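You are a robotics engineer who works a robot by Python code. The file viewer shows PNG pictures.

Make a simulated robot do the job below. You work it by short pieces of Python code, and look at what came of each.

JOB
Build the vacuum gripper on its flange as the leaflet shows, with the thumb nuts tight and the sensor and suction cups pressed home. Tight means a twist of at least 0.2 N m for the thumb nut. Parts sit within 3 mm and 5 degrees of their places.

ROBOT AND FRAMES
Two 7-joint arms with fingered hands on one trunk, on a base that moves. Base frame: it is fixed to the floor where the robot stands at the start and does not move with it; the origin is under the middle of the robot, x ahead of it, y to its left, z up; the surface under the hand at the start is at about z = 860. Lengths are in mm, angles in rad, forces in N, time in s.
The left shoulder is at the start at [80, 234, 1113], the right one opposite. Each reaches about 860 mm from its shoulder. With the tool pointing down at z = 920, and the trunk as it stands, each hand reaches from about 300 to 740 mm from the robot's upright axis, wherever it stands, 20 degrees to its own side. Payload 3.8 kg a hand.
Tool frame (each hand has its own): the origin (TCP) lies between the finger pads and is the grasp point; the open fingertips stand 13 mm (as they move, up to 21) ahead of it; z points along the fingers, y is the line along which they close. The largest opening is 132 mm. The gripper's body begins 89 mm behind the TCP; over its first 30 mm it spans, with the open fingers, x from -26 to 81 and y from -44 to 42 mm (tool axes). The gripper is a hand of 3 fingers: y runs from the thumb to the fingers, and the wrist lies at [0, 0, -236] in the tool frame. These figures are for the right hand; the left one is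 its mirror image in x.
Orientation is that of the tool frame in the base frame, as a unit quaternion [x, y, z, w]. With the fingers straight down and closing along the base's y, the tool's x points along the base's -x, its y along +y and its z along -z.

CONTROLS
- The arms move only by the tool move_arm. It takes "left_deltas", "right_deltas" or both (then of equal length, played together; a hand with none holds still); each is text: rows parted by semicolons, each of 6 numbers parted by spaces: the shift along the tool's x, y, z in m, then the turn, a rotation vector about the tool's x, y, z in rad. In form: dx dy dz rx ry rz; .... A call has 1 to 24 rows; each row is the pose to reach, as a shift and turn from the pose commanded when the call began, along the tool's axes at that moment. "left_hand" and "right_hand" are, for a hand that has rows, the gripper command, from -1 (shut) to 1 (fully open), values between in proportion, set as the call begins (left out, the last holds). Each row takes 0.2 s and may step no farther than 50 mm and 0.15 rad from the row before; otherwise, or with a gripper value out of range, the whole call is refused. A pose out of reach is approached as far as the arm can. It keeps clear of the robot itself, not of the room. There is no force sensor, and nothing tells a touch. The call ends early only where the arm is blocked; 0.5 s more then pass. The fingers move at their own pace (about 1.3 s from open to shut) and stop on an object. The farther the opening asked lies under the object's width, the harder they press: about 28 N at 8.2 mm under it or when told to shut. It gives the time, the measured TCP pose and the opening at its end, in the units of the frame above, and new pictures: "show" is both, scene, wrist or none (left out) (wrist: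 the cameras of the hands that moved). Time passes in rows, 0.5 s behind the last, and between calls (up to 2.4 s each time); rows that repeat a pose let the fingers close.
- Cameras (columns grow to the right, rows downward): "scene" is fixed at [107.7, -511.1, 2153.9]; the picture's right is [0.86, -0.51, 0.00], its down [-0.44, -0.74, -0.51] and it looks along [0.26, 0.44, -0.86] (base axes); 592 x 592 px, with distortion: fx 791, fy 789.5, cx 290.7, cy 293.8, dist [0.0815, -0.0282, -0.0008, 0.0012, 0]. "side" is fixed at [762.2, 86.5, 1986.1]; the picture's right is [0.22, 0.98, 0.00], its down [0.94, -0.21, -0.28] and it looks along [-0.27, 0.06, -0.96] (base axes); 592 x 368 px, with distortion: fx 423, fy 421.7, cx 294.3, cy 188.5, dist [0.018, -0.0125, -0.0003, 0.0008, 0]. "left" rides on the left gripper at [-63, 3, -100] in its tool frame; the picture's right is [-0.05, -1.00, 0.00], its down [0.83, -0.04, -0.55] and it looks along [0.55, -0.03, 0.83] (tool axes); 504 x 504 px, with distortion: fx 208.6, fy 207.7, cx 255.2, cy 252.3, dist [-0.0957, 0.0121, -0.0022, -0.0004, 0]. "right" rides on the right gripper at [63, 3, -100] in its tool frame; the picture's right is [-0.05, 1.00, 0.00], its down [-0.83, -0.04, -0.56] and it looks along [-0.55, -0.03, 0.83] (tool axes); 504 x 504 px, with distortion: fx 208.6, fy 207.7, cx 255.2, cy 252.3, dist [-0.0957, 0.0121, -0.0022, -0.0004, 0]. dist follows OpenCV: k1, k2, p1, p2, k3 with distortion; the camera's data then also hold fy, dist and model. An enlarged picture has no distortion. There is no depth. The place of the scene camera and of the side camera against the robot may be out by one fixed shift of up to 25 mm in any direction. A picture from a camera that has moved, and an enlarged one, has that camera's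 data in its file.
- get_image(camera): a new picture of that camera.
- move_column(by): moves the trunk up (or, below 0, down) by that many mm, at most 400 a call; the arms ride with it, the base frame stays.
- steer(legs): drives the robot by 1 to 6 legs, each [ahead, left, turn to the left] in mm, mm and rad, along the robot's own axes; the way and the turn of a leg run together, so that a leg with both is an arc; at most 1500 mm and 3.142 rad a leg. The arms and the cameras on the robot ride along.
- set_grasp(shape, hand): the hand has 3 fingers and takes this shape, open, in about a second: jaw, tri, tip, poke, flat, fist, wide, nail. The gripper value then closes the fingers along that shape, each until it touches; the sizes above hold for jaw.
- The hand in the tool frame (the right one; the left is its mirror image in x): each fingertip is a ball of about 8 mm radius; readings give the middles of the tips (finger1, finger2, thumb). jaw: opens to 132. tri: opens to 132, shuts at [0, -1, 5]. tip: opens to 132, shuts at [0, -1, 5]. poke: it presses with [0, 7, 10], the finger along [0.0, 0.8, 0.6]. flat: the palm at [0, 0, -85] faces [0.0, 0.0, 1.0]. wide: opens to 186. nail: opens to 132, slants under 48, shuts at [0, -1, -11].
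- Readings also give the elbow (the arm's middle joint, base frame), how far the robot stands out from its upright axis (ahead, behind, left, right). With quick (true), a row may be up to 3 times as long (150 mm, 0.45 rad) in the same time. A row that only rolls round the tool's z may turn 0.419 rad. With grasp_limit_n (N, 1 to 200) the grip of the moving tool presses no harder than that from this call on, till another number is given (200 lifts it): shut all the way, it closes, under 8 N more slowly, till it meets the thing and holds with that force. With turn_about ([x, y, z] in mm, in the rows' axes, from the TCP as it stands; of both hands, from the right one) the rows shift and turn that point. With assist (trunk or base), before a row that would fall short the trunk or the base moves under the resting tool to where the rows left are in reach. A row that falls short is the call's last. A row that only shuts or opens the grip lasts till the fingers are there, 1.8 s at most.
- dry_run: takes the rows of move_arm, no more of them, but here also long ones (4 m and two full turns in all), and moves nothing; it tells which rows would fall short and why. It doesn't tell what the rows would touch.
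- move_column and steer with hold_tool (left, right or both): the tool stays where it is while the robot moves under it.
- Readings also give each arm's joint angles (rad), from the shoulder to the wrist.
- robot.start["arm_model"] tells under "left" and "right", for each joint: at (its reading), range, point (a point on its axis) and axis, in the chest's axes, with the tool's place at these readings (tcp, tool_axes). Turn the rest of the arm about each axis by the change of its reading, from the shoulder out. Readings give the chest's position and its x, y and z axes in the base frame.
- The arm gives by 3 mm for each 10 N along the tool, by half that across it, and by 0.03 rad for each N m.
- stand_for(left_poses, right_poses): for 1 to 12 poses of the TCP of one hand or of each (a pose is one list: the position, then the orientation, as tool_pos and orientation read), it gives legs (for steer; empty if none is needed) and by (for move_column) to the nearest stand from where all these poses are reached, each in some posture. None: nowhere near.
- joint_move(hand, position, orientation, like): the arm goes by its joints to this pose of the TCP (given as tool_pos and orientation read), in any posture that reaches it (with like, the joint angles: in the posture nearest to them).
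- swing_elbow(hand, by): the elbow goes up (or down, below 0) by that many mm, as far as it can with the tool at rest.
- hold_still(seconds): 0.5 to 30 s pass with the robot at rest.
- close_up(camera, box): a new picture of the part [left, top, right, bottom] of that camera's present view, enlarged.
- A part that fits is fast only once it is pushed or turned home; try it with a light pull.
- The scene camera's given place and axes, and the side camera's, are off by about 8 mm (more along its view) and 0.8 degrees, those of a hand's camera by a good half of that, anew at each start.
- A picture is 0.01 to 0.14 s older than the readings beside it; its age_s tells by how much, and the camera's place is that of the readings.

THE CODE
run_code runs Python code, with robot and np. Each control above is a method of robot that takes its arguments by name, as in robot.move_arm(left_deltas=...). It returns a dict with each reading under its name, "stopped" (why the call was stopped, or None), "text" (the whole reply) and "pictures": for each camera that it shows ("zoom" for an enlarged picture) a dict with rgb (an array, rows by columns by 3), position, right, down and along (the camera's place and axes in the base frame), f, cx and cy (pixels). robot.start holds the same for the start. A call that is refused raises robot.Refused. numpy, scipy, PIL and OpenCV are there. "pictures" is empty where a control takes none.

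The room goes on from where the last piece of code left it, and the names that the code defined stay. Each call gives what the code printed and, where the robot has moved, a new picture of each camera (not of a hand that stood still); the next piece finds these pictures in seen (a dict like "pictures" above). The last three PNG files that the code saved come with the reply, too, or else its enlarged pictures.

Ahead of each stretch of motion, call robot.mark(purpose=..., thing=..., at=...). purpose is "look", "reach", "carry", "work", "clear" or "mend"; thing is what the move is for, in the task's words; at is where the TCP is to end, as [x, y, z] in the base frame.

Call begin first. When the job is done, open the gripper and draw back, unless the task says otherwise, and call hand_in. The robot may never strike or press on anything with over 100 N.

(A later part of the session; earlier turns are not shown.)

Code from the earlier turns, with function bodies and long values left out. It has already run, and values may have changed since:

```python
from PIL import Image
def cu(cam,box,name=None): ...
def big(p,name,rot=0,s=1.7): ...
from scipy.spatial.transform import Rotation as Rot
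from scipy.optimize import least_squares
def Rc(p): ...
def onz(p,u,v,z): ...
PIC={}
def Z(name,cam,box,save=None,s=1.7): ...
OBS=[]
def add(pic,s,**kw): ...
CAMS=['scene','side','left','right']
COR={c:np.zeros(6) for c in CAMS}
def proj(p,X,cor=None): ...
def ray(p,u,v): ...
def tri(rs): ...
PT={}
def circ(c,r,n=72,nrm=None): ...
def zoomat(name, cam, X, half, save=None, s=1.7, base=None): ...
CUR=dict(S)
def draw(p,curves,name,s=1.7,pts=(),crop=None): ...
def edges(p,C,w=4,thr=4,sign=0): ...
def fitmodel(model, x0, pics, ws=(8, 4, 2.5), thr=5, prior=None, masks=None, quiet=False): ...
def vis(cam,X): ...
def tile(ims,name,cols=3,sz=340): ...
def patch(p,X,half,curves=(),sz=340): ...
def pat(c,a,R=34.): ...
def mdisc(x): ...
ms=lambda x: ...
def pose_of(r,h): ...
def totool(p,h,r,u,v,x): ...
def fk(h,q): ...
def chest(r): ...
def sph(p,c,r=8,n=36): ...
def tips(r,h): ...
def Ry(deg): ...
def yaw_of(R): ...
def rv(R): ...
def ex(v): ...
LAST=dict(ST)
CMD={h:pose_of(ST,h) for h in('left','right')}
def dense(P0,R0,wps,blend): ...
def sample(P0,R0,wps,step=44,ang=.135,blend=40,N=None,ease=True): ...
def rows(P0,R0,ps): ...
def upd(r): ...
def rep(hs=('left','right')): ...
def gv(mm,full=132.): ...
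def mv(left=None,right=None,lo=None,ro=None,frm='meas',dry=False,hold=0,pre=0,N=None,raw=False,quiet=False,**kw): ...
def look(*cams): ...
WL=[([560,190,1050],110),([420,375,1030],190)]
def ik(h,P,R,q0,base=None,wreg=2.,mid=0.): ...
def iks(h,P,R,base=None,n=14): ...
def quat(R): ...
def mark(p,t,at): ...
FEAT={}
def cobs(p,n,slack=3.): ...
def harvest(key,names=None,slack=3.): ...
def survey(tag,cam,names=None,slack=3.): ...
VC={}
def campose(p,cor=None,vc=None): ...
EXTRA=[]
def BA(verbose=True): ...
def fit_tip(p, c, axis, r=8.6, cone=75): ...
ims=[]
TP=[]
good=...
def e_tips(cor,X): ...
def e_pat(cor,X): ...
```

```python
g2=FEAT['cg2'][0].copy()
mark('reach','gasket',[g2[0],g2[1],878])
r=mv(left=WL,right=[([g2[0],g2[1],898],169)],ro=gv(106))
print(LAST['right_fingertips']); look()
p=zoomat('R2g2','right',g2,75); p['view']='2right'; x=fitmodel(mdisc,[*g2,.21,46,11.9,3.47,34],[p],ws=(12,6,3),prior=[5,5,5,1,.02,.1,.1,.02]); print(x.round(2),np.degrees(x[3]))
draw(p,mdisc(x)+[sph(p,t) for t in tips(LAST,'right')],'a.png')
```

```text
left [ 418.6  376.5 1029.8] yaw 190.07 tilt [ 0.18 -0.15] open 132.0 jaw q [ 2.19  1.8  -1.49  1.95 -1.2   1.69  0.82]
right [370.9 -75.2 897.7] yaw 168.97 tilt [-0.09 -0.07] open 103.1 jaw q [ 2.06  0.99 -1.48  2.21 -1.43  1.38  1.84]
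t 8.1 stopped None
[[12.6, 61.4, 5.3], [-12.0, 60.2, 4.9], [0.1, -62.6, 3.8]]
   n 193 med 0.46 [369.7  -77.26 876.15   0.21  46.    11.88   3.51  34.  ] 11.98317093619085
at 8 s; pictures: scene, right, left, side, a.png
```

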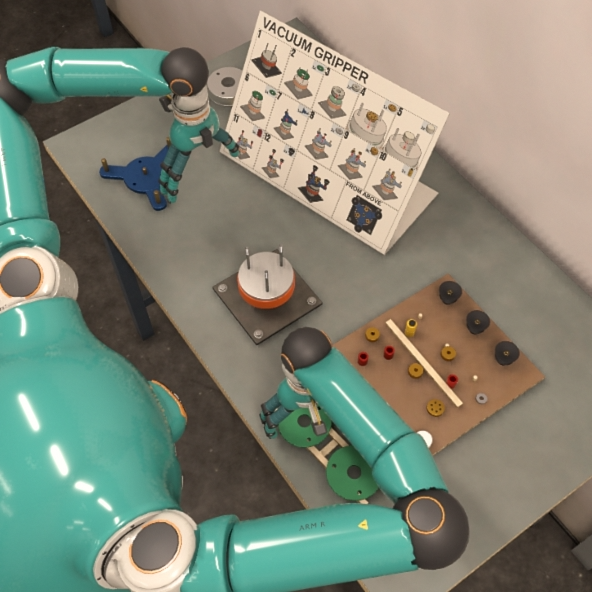

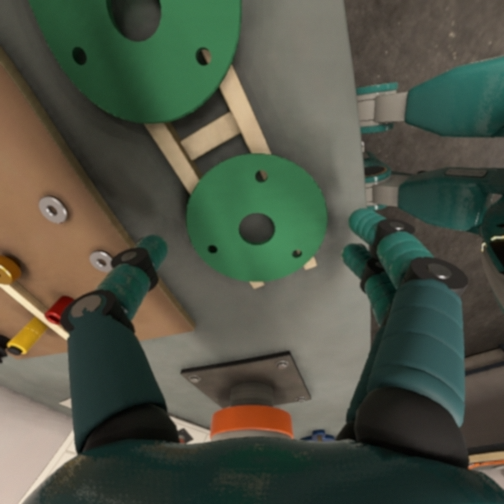

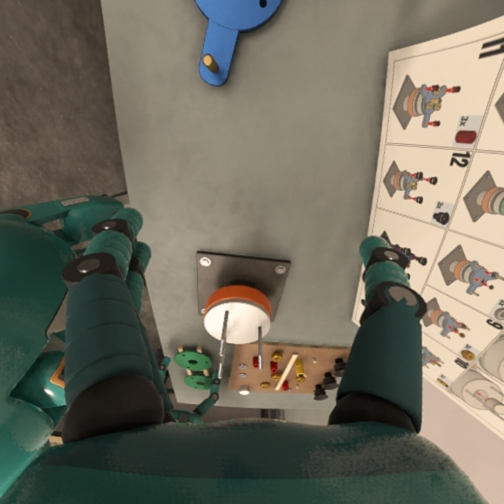

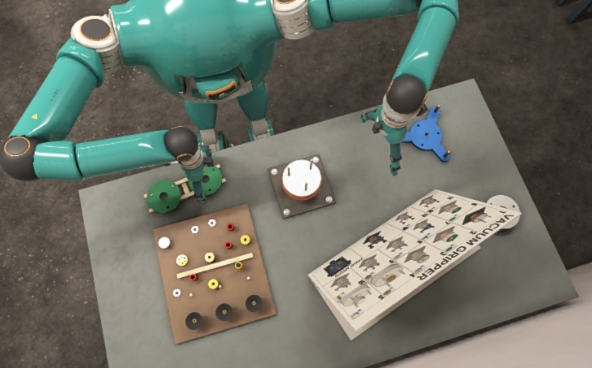

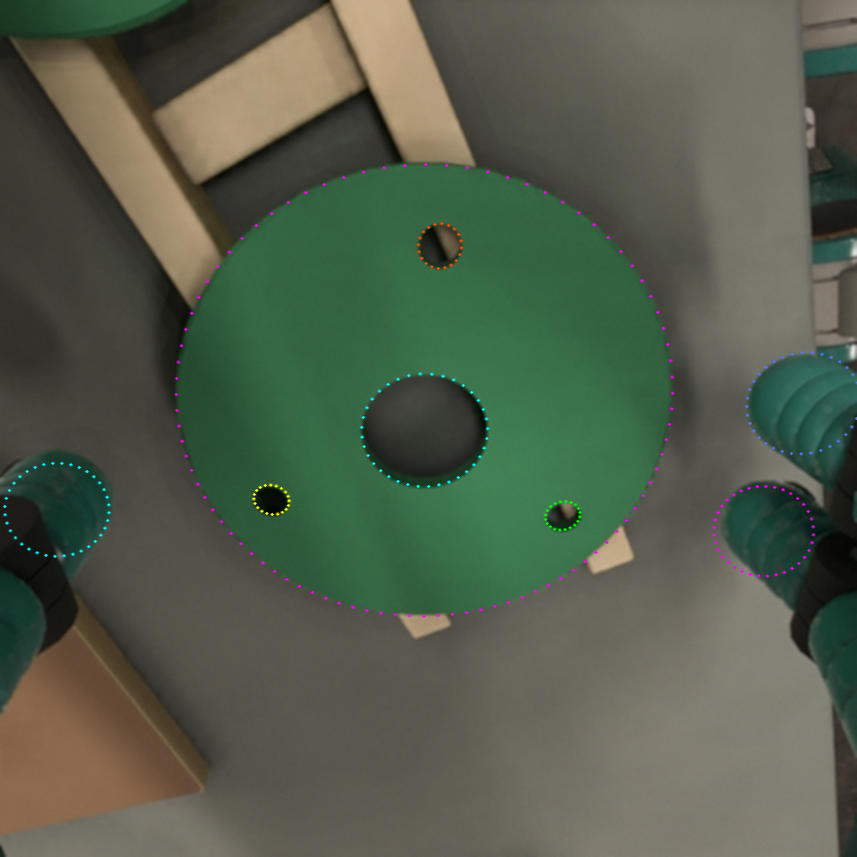

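```python
Z('a','scene',[265,95,350,180],'a.png');Z('b','scene',[325,135,415,225],'b.png');Z('c','left',[375,50,504,250],'c.png')
```

```text
at 8 s; pictures: a.png, b.png, c.png
```

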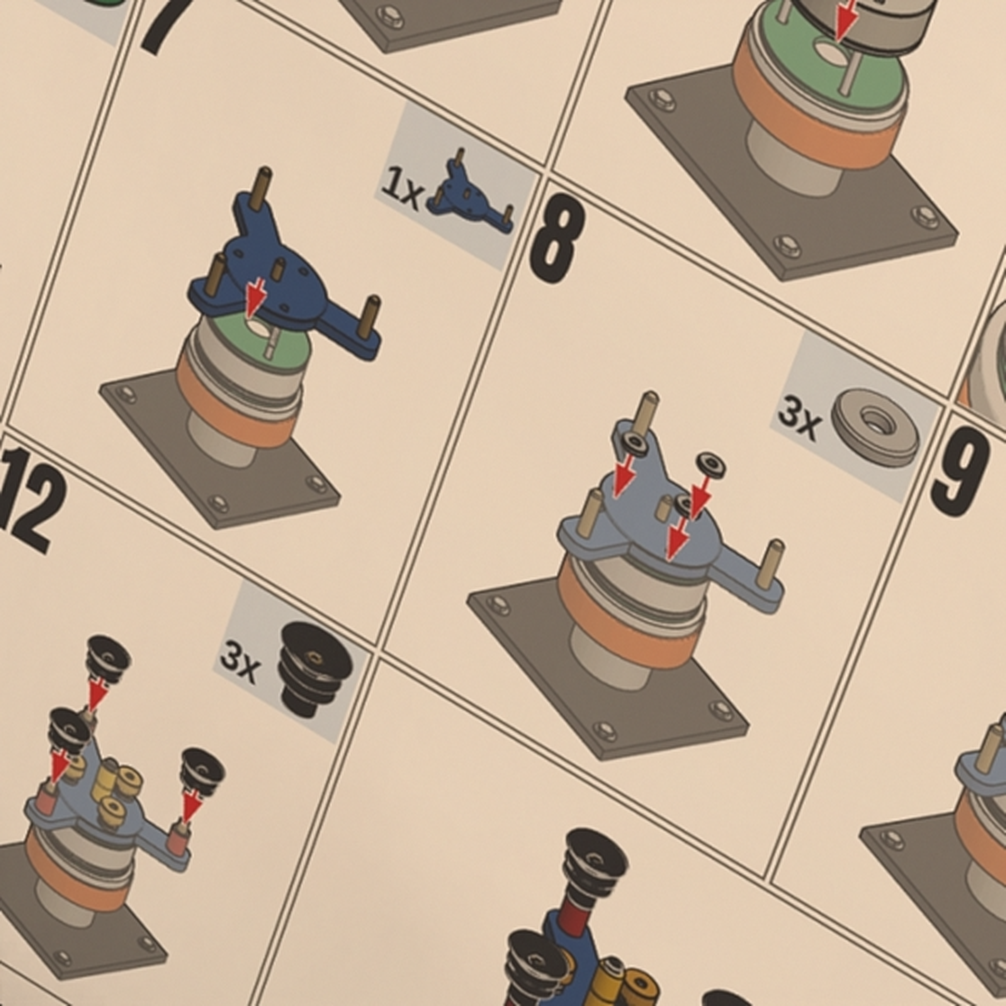

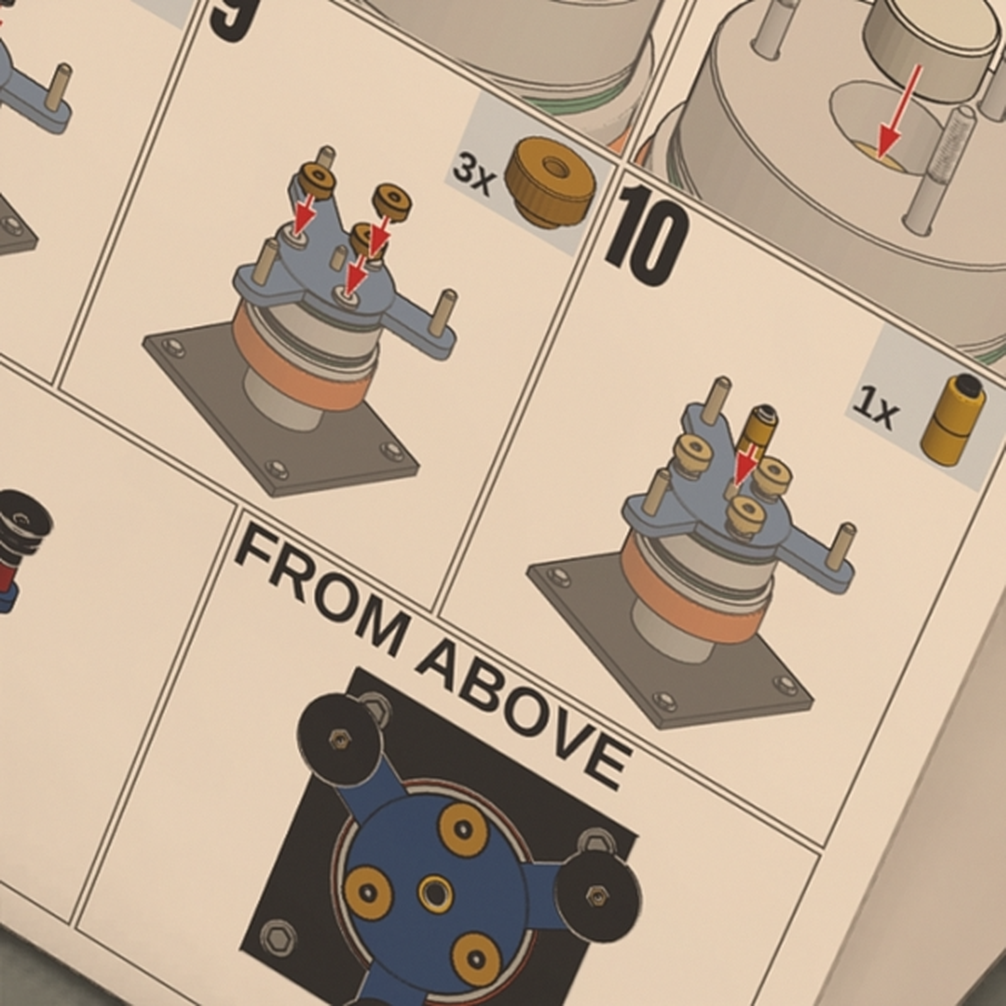

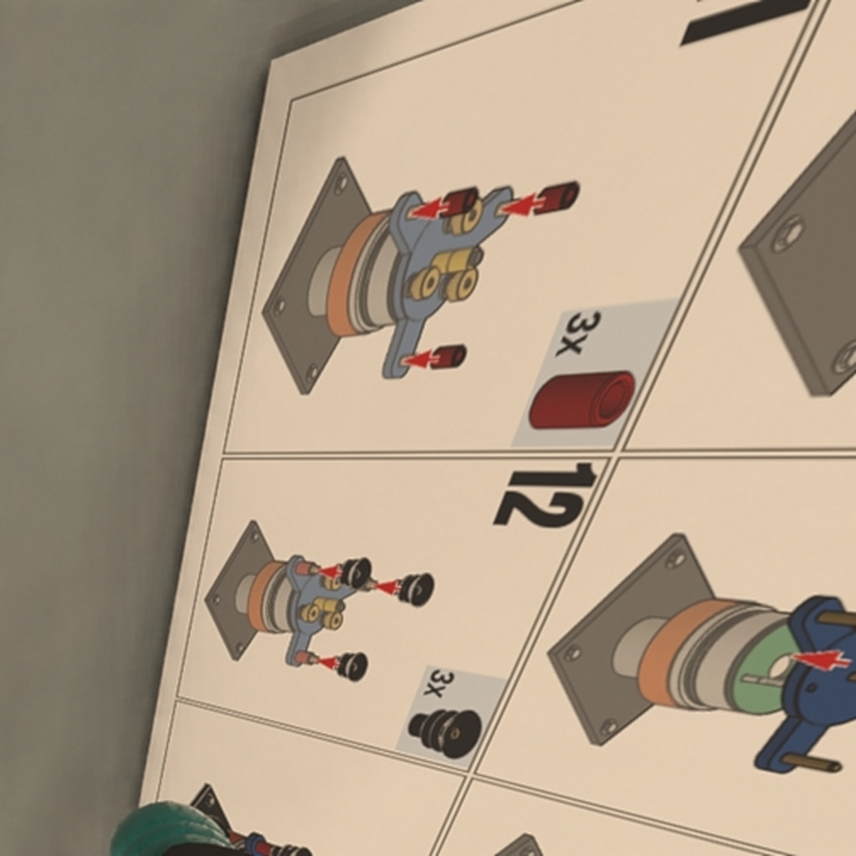

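```python
survey('2','right',['cw1','cw2','cg1','cg10','cg11','cg2','cg20','cg21','cg22','cnut2'])
survey('2','left',['cfl','csp2','cg2','cfilt','ccupA'])
survey('0','scene',['csp0','csp1','csp2','cw1','cw2','csl1','cfilt','cnut3','csl2','csl3'])
survey('0','side',['cfl'])
cF=FEAT['cfl'][0]
for k,c,s in(('L2f','left','a.png'),('D2f','side','b.png')):
    p=zoomat(k,c,cF+[0,0,35],62); p['view']='2left' if c=='left' else '0side'
    draw(p,[circ(cF,49.64)]+[circ(PT[n],2,16) for n in('sA','sB','sC')],s,2)
p=zoomat('S2s','scene',PT['p0'],110); p['view']='0scene'; draw(p,[circ(PT[n],3,16) for n in('p0','p1','p2','p3')],'c.png',2)
```

```text
2 right ['cw1', 'cw2', 'cg10', 'cg11', 'cg2', 'cg20', 'cg21', 'cg22']
2 left ['cfl', 'cg2', 'cfilt']
0 scene ['csp0', 'csp1']
0 side ['cfl']
at 8 s; pictures: a.png, b.png, c.png
```

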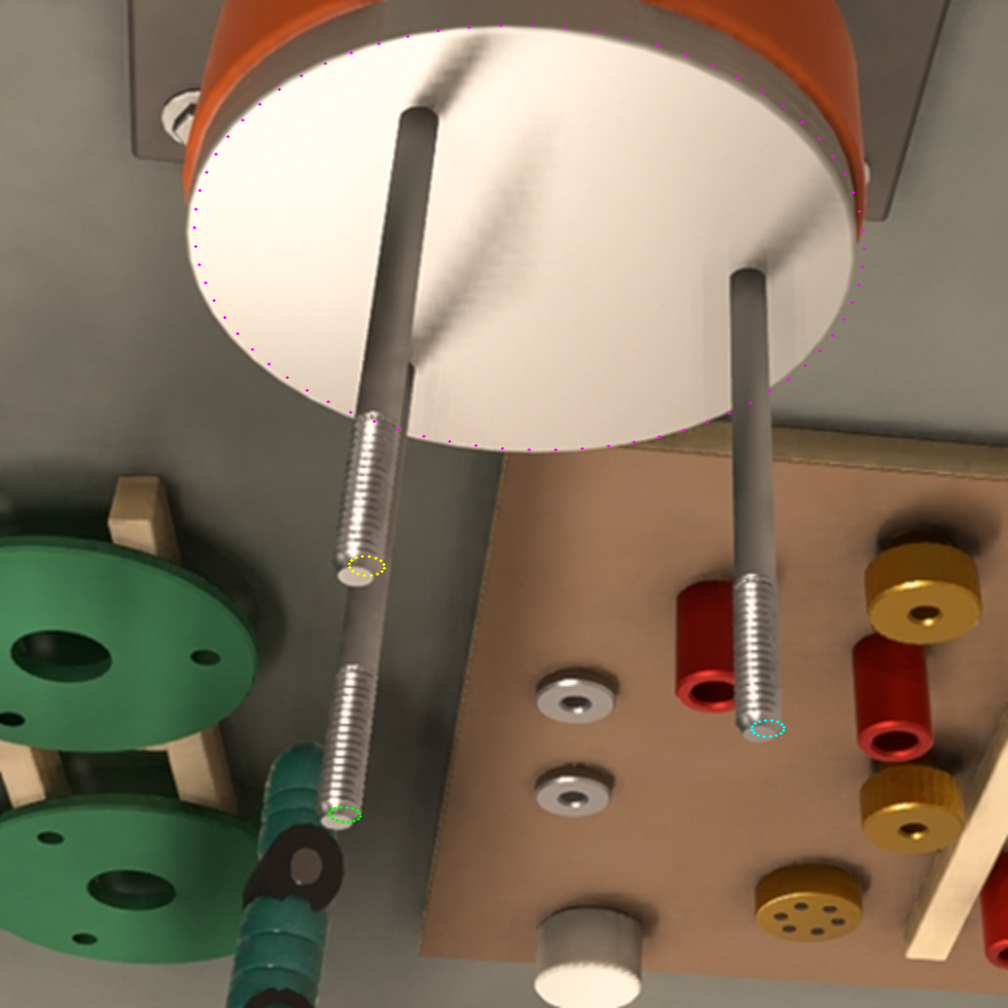

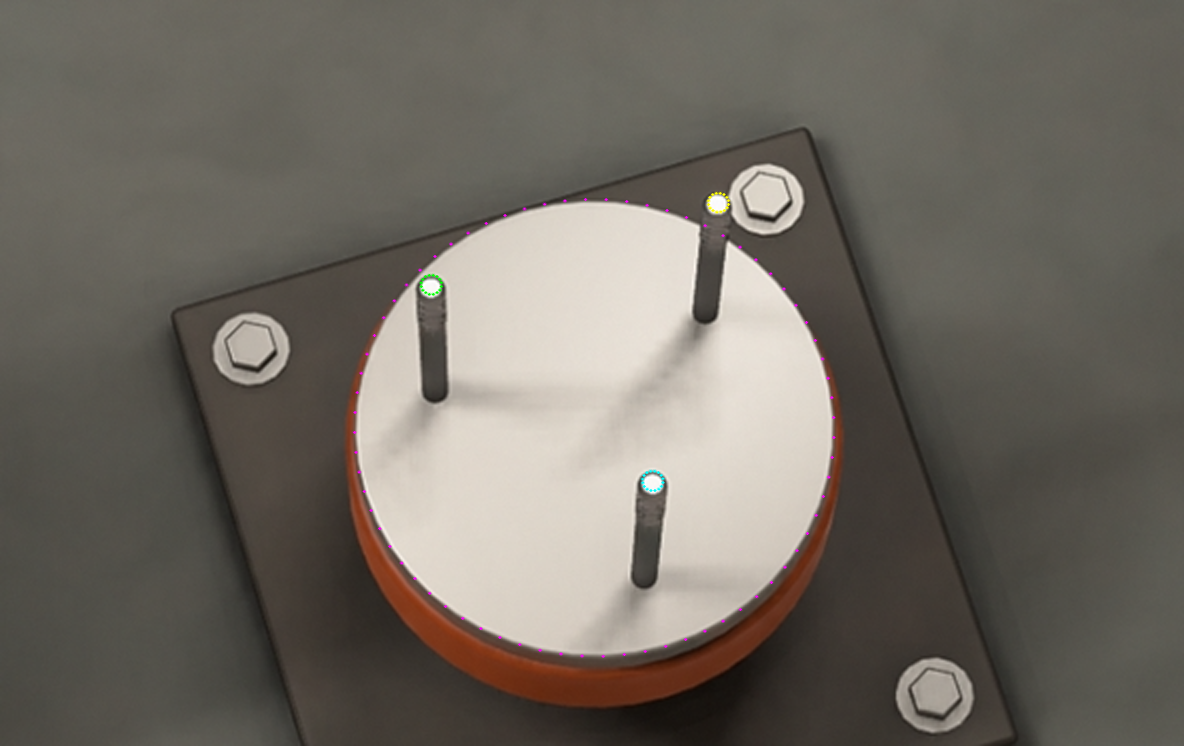

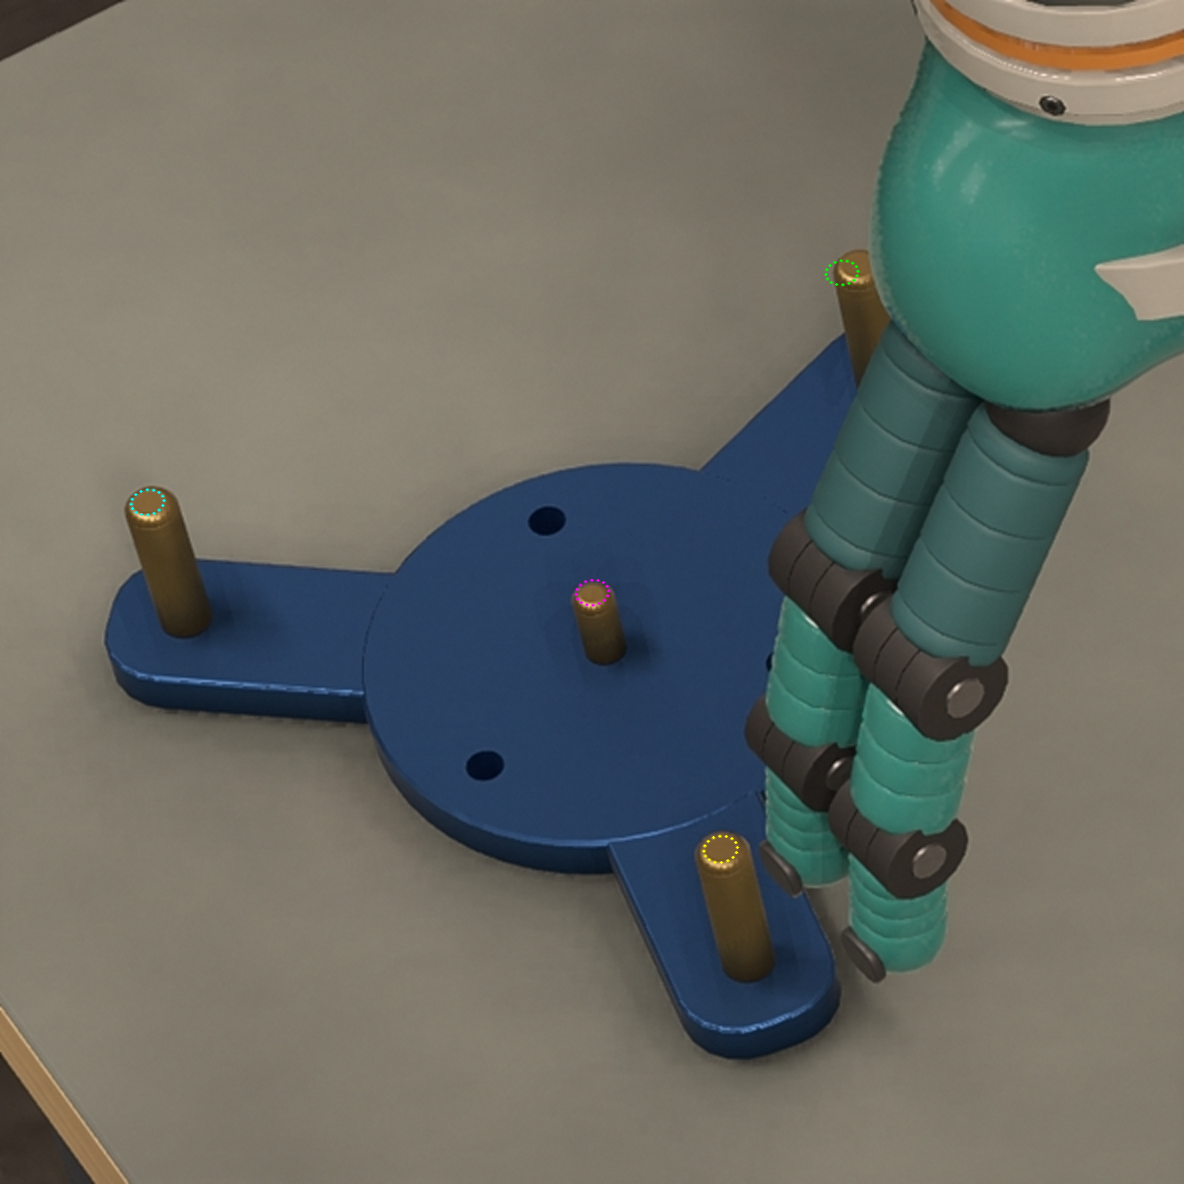

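```python
add('L2f',2,sB=(355,575),sA=(761,733),sC=(337,822))
add('D2f',2,sA=(652,482),sB=(717,203.5),sC=(431,286))
add('S2s',2,p0=(591,595),p1=(148,501),p2=(720,849),p3=(853,267)); add('D0s',1.7,p3=(692,447))
BA()
g2=FEAT['cg2'][0].copy(); print(g2)
P=np.r_[g2[:2],g2[2]+3.0]
mark('reach','gasket',P)
r=mv(right=[(P,169)],step=10)
print(LAST['right_fingertips'])
r=mv(right=[CMD['right']],frm='cmd',raw=True,ro=-1,grasp_limit_n=18); print(LAST['right_fingertips']); look('right','left','scene')
p=zoomat('a','right',g2,75,'a.png'); zoomat('b','left',g2,60,'b.png');zoomat('c','scene',g2,60,'c.png');
```

```text
scene [-9.3  0.2 13.6] [-0.29  0.4   0.2 ] sd [1.6 1.6 1.1]
side [ 3.8 -2.6  6.9] [-0.07  0.21  0.63] sd [1.2 1.4 1. ]
left [-0.1  0.2 -2.7] [-0.01  0.03 -0.07] sd [0.4 0.3 0.4]
right [ 0.4 -2.5  0.3] [ 0.12 -0.23 -0.15] sd [0.3 0.3 0.4]
   0left [0.23 0.27 0.18] [-0.    0.01 -0.  ]
   0right [-1.32  0.39 -0.79] [ 0.01  0.06 -0.  ]
   1right [-0.79  0.36  0.55] [ 0.01  0.03 -0.02]
   2right [0.33 0.49 0.48] [ 0.01 -0.02  0.  ]
   2left [ 0.28 -0.31  0.37] [-0.   -0.03  0.  ]
rms 0.55 147
  res ('R0f', 'sB') [0.4 3.3]
cupA [720.2  -2.7 899.8]; cupB [724.8 -77.7 900.7]; cupC [ 730.6 -152.5  900.6]; sens [621.2 -24.4 907.6]; p1 [298.1 600.  903.3]; p2 [355.  473.8 903.3]; p0 [363.2 553.3 886.4]; sA [ 471.8  180.1 1003.9]; sB [ 418.3  204.7 1003.7]; sC [ 423.8  146.1 1003.9]; bMM [384.  112.2 871.8]; bMP [372.6 230.1 873.5]; cnut1 [557.3   1.5 885.6]; cnut2 [583.2 -96.  885.8]; cnut3 [651.9 -97.1 885.5]; cw1 [492.6 -77.6 873.9]; cw2 [ 501.2 -124.8  873.9]; cw3 [ 653.9 -192.3  873.8]; csl1 [516.4 -30.8 890.8]; csl2 [562.8 -43.1 891.8]; ccupA [720.4  -2.8 904.8]; ccupB [725.8 -77.4 904.9]; ccupC [ 731.2 -152.2  904.9]; cstrn [ 575.3 -168.1  877.6]; cfilt [ 521.6 -205.7  884.7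]; cg1 [ 394.1 -194.   877. ]; cg10 [ 427.2 -186.9  877. ]; cg2 [368.9 -76.8 877. ]; cg20 [402.1 -69.7 877. ]; cg21 [346.1 -51.6 877.1]; cg22 [ 358.5 -109.2  877.3]; cfl [438.  176.8 938.5]; cg11 [ 371.2 -168.8  877.2]; cg12 [ 383.6 -226.3  877.1]; cbody0 [614.9 711.8 888.5]; csp0 [366.6 587.1 871. ]; csp1 [332.2 539.3 871.1]; csp2 [390.8 533.4 871. ]; p3 [435.2 586.3 903.2]
[368.93625481 -76.80552027 876.97357736]
right [367.8 -78.2 880.3] yaw 168.97 tilt [0.19 0.31] open 103.1 jaw q [ 2.03  0.99 -1.5   2.22 -1.48  1.35  1.85]
t 8.9 stopped None
[[12.6, 61.4, 5.3], [-12.0, 60.2, 4.9], [0.1, -62.6, 3.8]]
right [367.9 -78.1 880.2] yaw 168.97 tilt [0.19 0.31] open 82.8 jaw q [ 2.03  0.99 -1.5   2.22 -1.48  1.35  1.85]
t 10.2 stopped None
[[12.0, 48.0, 5.1], [-12.1, 49.1, 5.1], [0.2, -54.4, 4.2]]
at 10 s; pictures: scene, right, side, a.png, b.png, c.png
```

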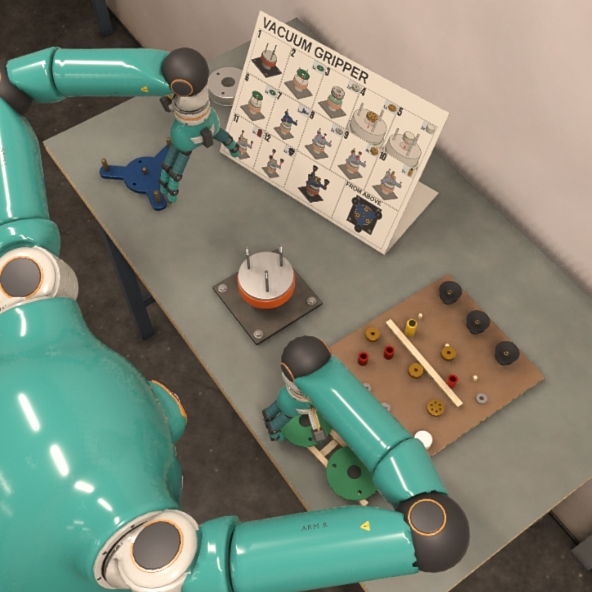

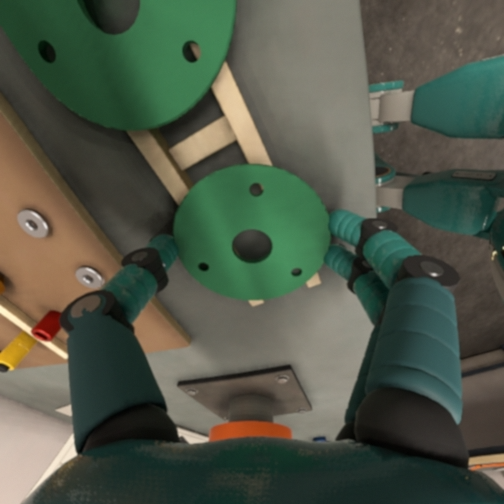

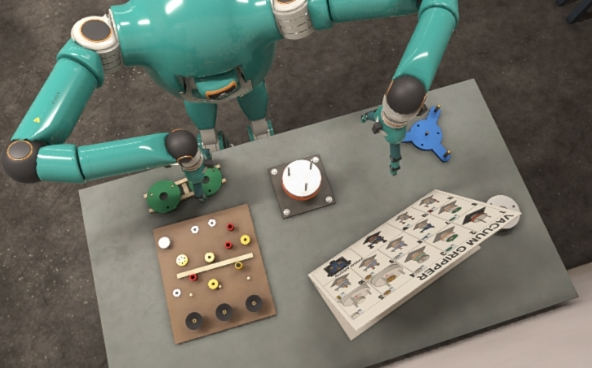

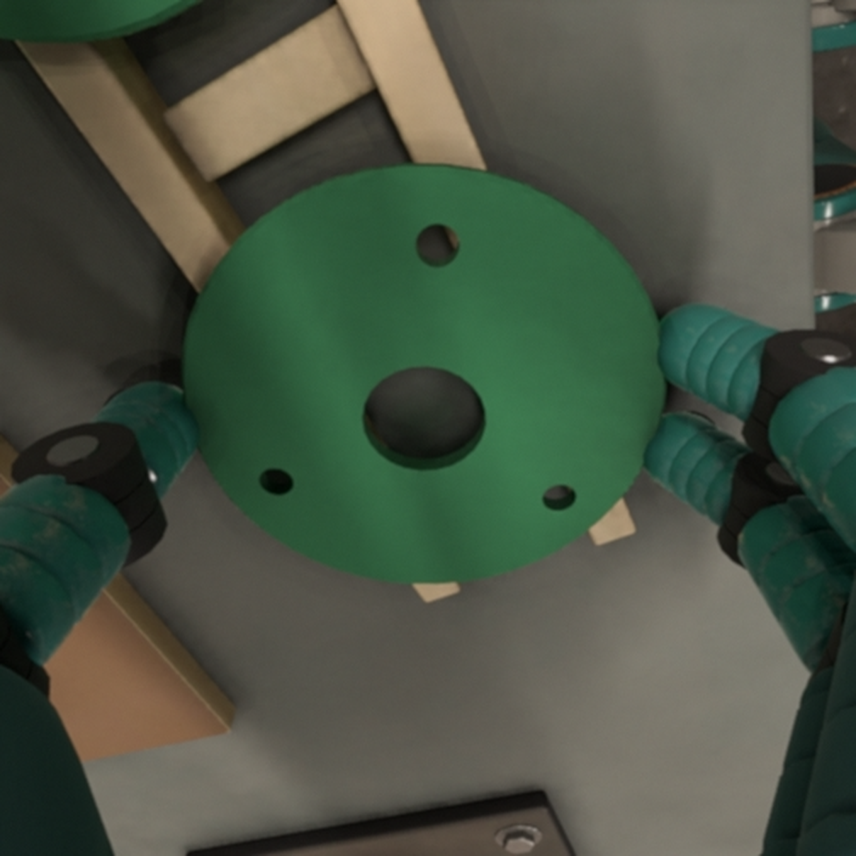

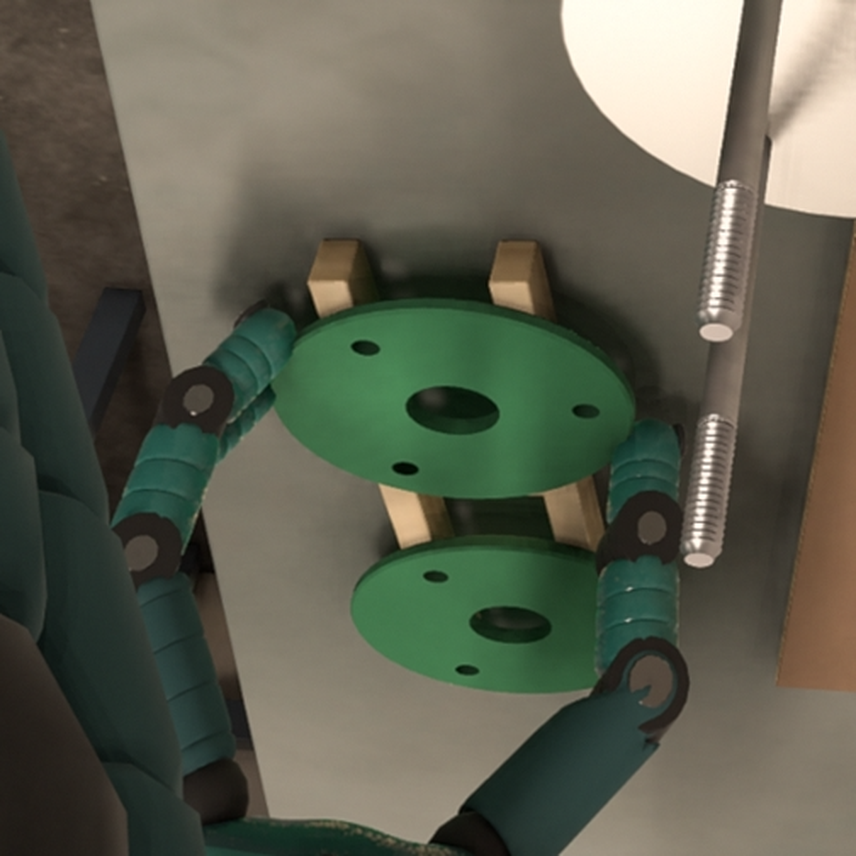

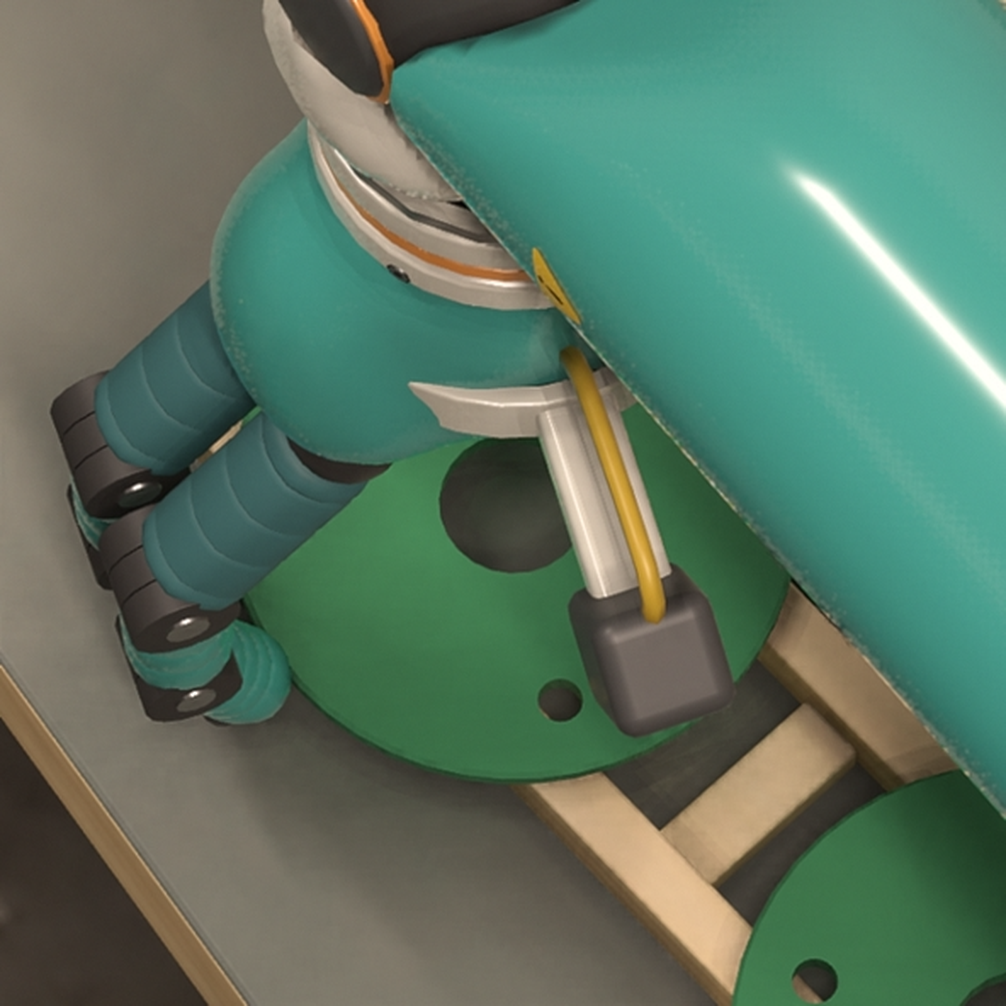

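```python
def Rpose(x): return ex([x[4],x[5],0])@ex([0,0,x[3]])
def mk_disc(Ro,Ri,rh=3.5):
    def m(x):
        R=Rpose(x); c=x[:3]; out=[]
        if Ro: out.append(circ([0,0,0],Ro,90)@R.T+c)
        if Ri: out.append(circ([0,0,0],Ri,48)@R.T+c)
        return out+[circ(h,rh,32)@R.T+c for h in pat([0,0,0],0)]
    return m
mg=mk_disc(46,11.9)
def show6(x): print('c',x[:3].round(2),'ang %.2f'%np.degrees(x[3]),'tilt',np.degrees(x[4:6]).round(2))
PIC['a']['view']='3right'; PIC['b']['view']='2left'
ps=[PIC['a'],PIC['b'],PIC['c']]
x=fitmodel(mg,[*g2+[2,0,2],.21,0,0],ps,ws=(12,8,4,2.5)); show6(x)
x1=fitmodel(mg,x,ps[:1],ws=(4,2.5)); show6(x1)
P,R=pose_of(LAST,'right'); print('in tool',R.T@(x1[:3]-P))
tile([patch(p,x[:3],60,mg(x)+[sph(p,t) for t in tips(LAST,'right')],500) for p in ps],'a.png',2,500)
```

```text
n 377 med 0.32 c [370.89 -77.42 877.3 ] ang 11.92 tilt [0.07 0.06]
   n 175 med 0.28 c [369.76 -77.22 875.42] ang 11.89 tilt [-0.26 -0.49]
in tool [-1.19573964 -1.64258866  4.79181763]
at 10 s; pictures: a.png
```

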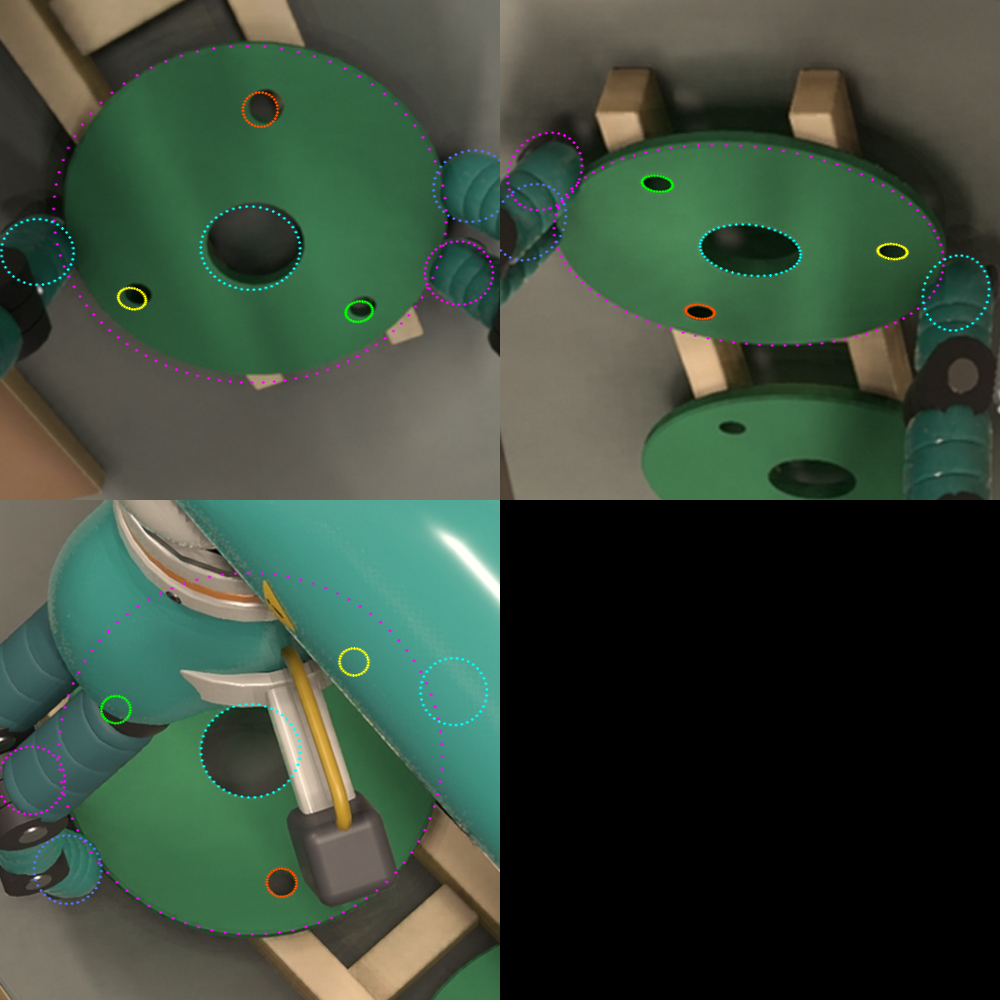

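```python
def intool(h,X): P,R=pose_of(LAST,h); return R.T@(np.array(X)-P)
ST3=np.array([PT[n] for n in('sA','sB','sC')]); FC=ST3.mean(0); FA=np.mean([np.degrees(np.arctan2(*(s-FC)[[1,0]]))%120 for s in ST3]); print(FC,FA)
off=intool('right',x[:3]); yw=168.97+FA-11.9; print(off,yw)
T=np.r_[FC[:2],FC[2]+8]-Ry(yw)@off; P0=pose_of(LAST,'right')[0]
W=[(P0+[0,0,60],169),([T[0]-20,T[1]-110,1040],yw),(T+[0,0,22],yw),(T,yw)]
mark('carry','gasket',T)
r=mv(right=W,step=38); look()
X=np.r_[FC[:2],FC[2]+8]
ps=[zoomat('m'+c,c,X-[0,0,10],70) for c in('right','left','side')]; ps[1]['view']='2left'
x=fitmodel(mg,[*X,np.radians(FA),0,0],ps,ws=(12,8,4,2.5)); show6(x)
tile([patch(p,x[:3],65,mg(x)+[circ(s,2,16) for s in ST3],500) for p in ps],'a.png',2,500)
```

```text
[ 437.97765983  176.98176339 1003.85147595] 5.270397648490256
[-1.22391511 -2.79666877  2.91535566] 162.34039764849024
right [ 435.3  177.3 1014.3] yaw 162.18 tilt [-0.12 -0.23] open 0.0 jaw q [ 2.37  0.21 -1.38  1.09 -1.2   1.61  1.7 ]
t 12.9 stopped None
   n 159 med 0.71 c [ 439.64  177.26 1013.78] ang 5.85 tilt [-0.27  0.  ]
at 13 s; pictures: scene, right, side, a.png
```

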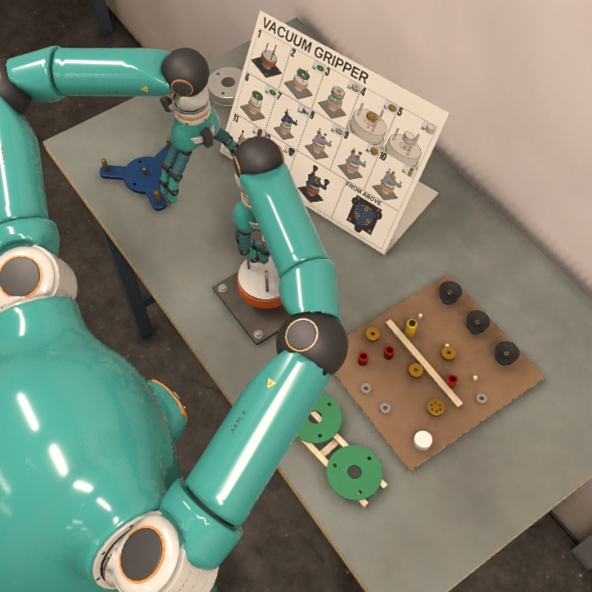

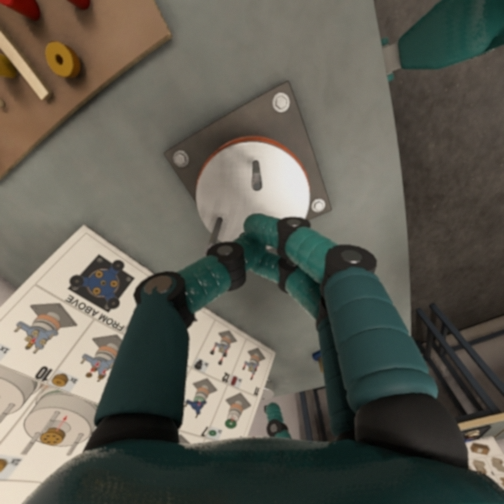

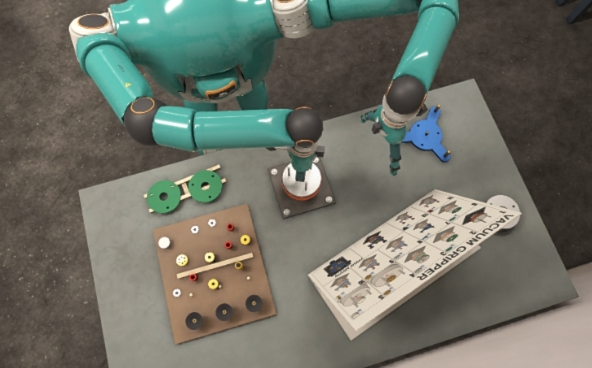

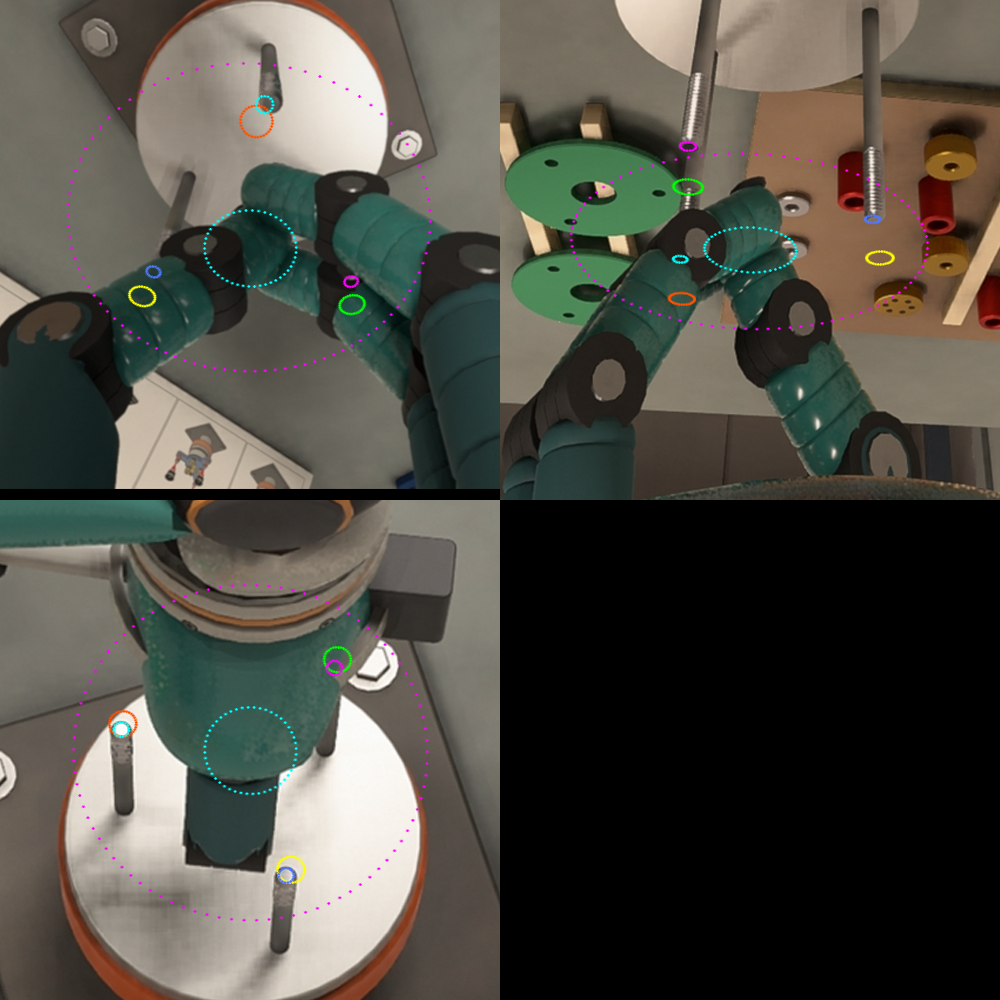

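```python
g=onz(CUR['side'],205.5,186,877); print(g)
ps=[zoomat('n'+c,c,g,65) for c in('left','side','scene')]; ps[0]['view']='2left'
x=fitmodel(mg,[*g,.21,0,0],ps,ws=(20,12,8,4,2.5)); show6(x); G2=x
tile([patch(p,x[:3],70,mg(x),500) for p in ps],'a.png',2,500)
p=PIC['mright']; p['view']='4right'; draw(p,[circ(FEAT['cfl'][0],49.64)]+[circ(s,2,16) for s in ST3]+[sph(p,t) for t in tips(LAST,'right')],'b.png',2); print(LAST['right_fingertips'])
```

```text
[389.06520879 -79.05663699 877.        ]
   n 593 med 0.37 c [388.01 -80.21 877.14] ang 12.99 tilt [ 0.01 -0.18]
[[11.5, 2.5, 4.3], [-12.2, 2.3, 3.5], [-0.1, -2.9, 2.1]]
at 13 s; pictures: a.png, b.png
```

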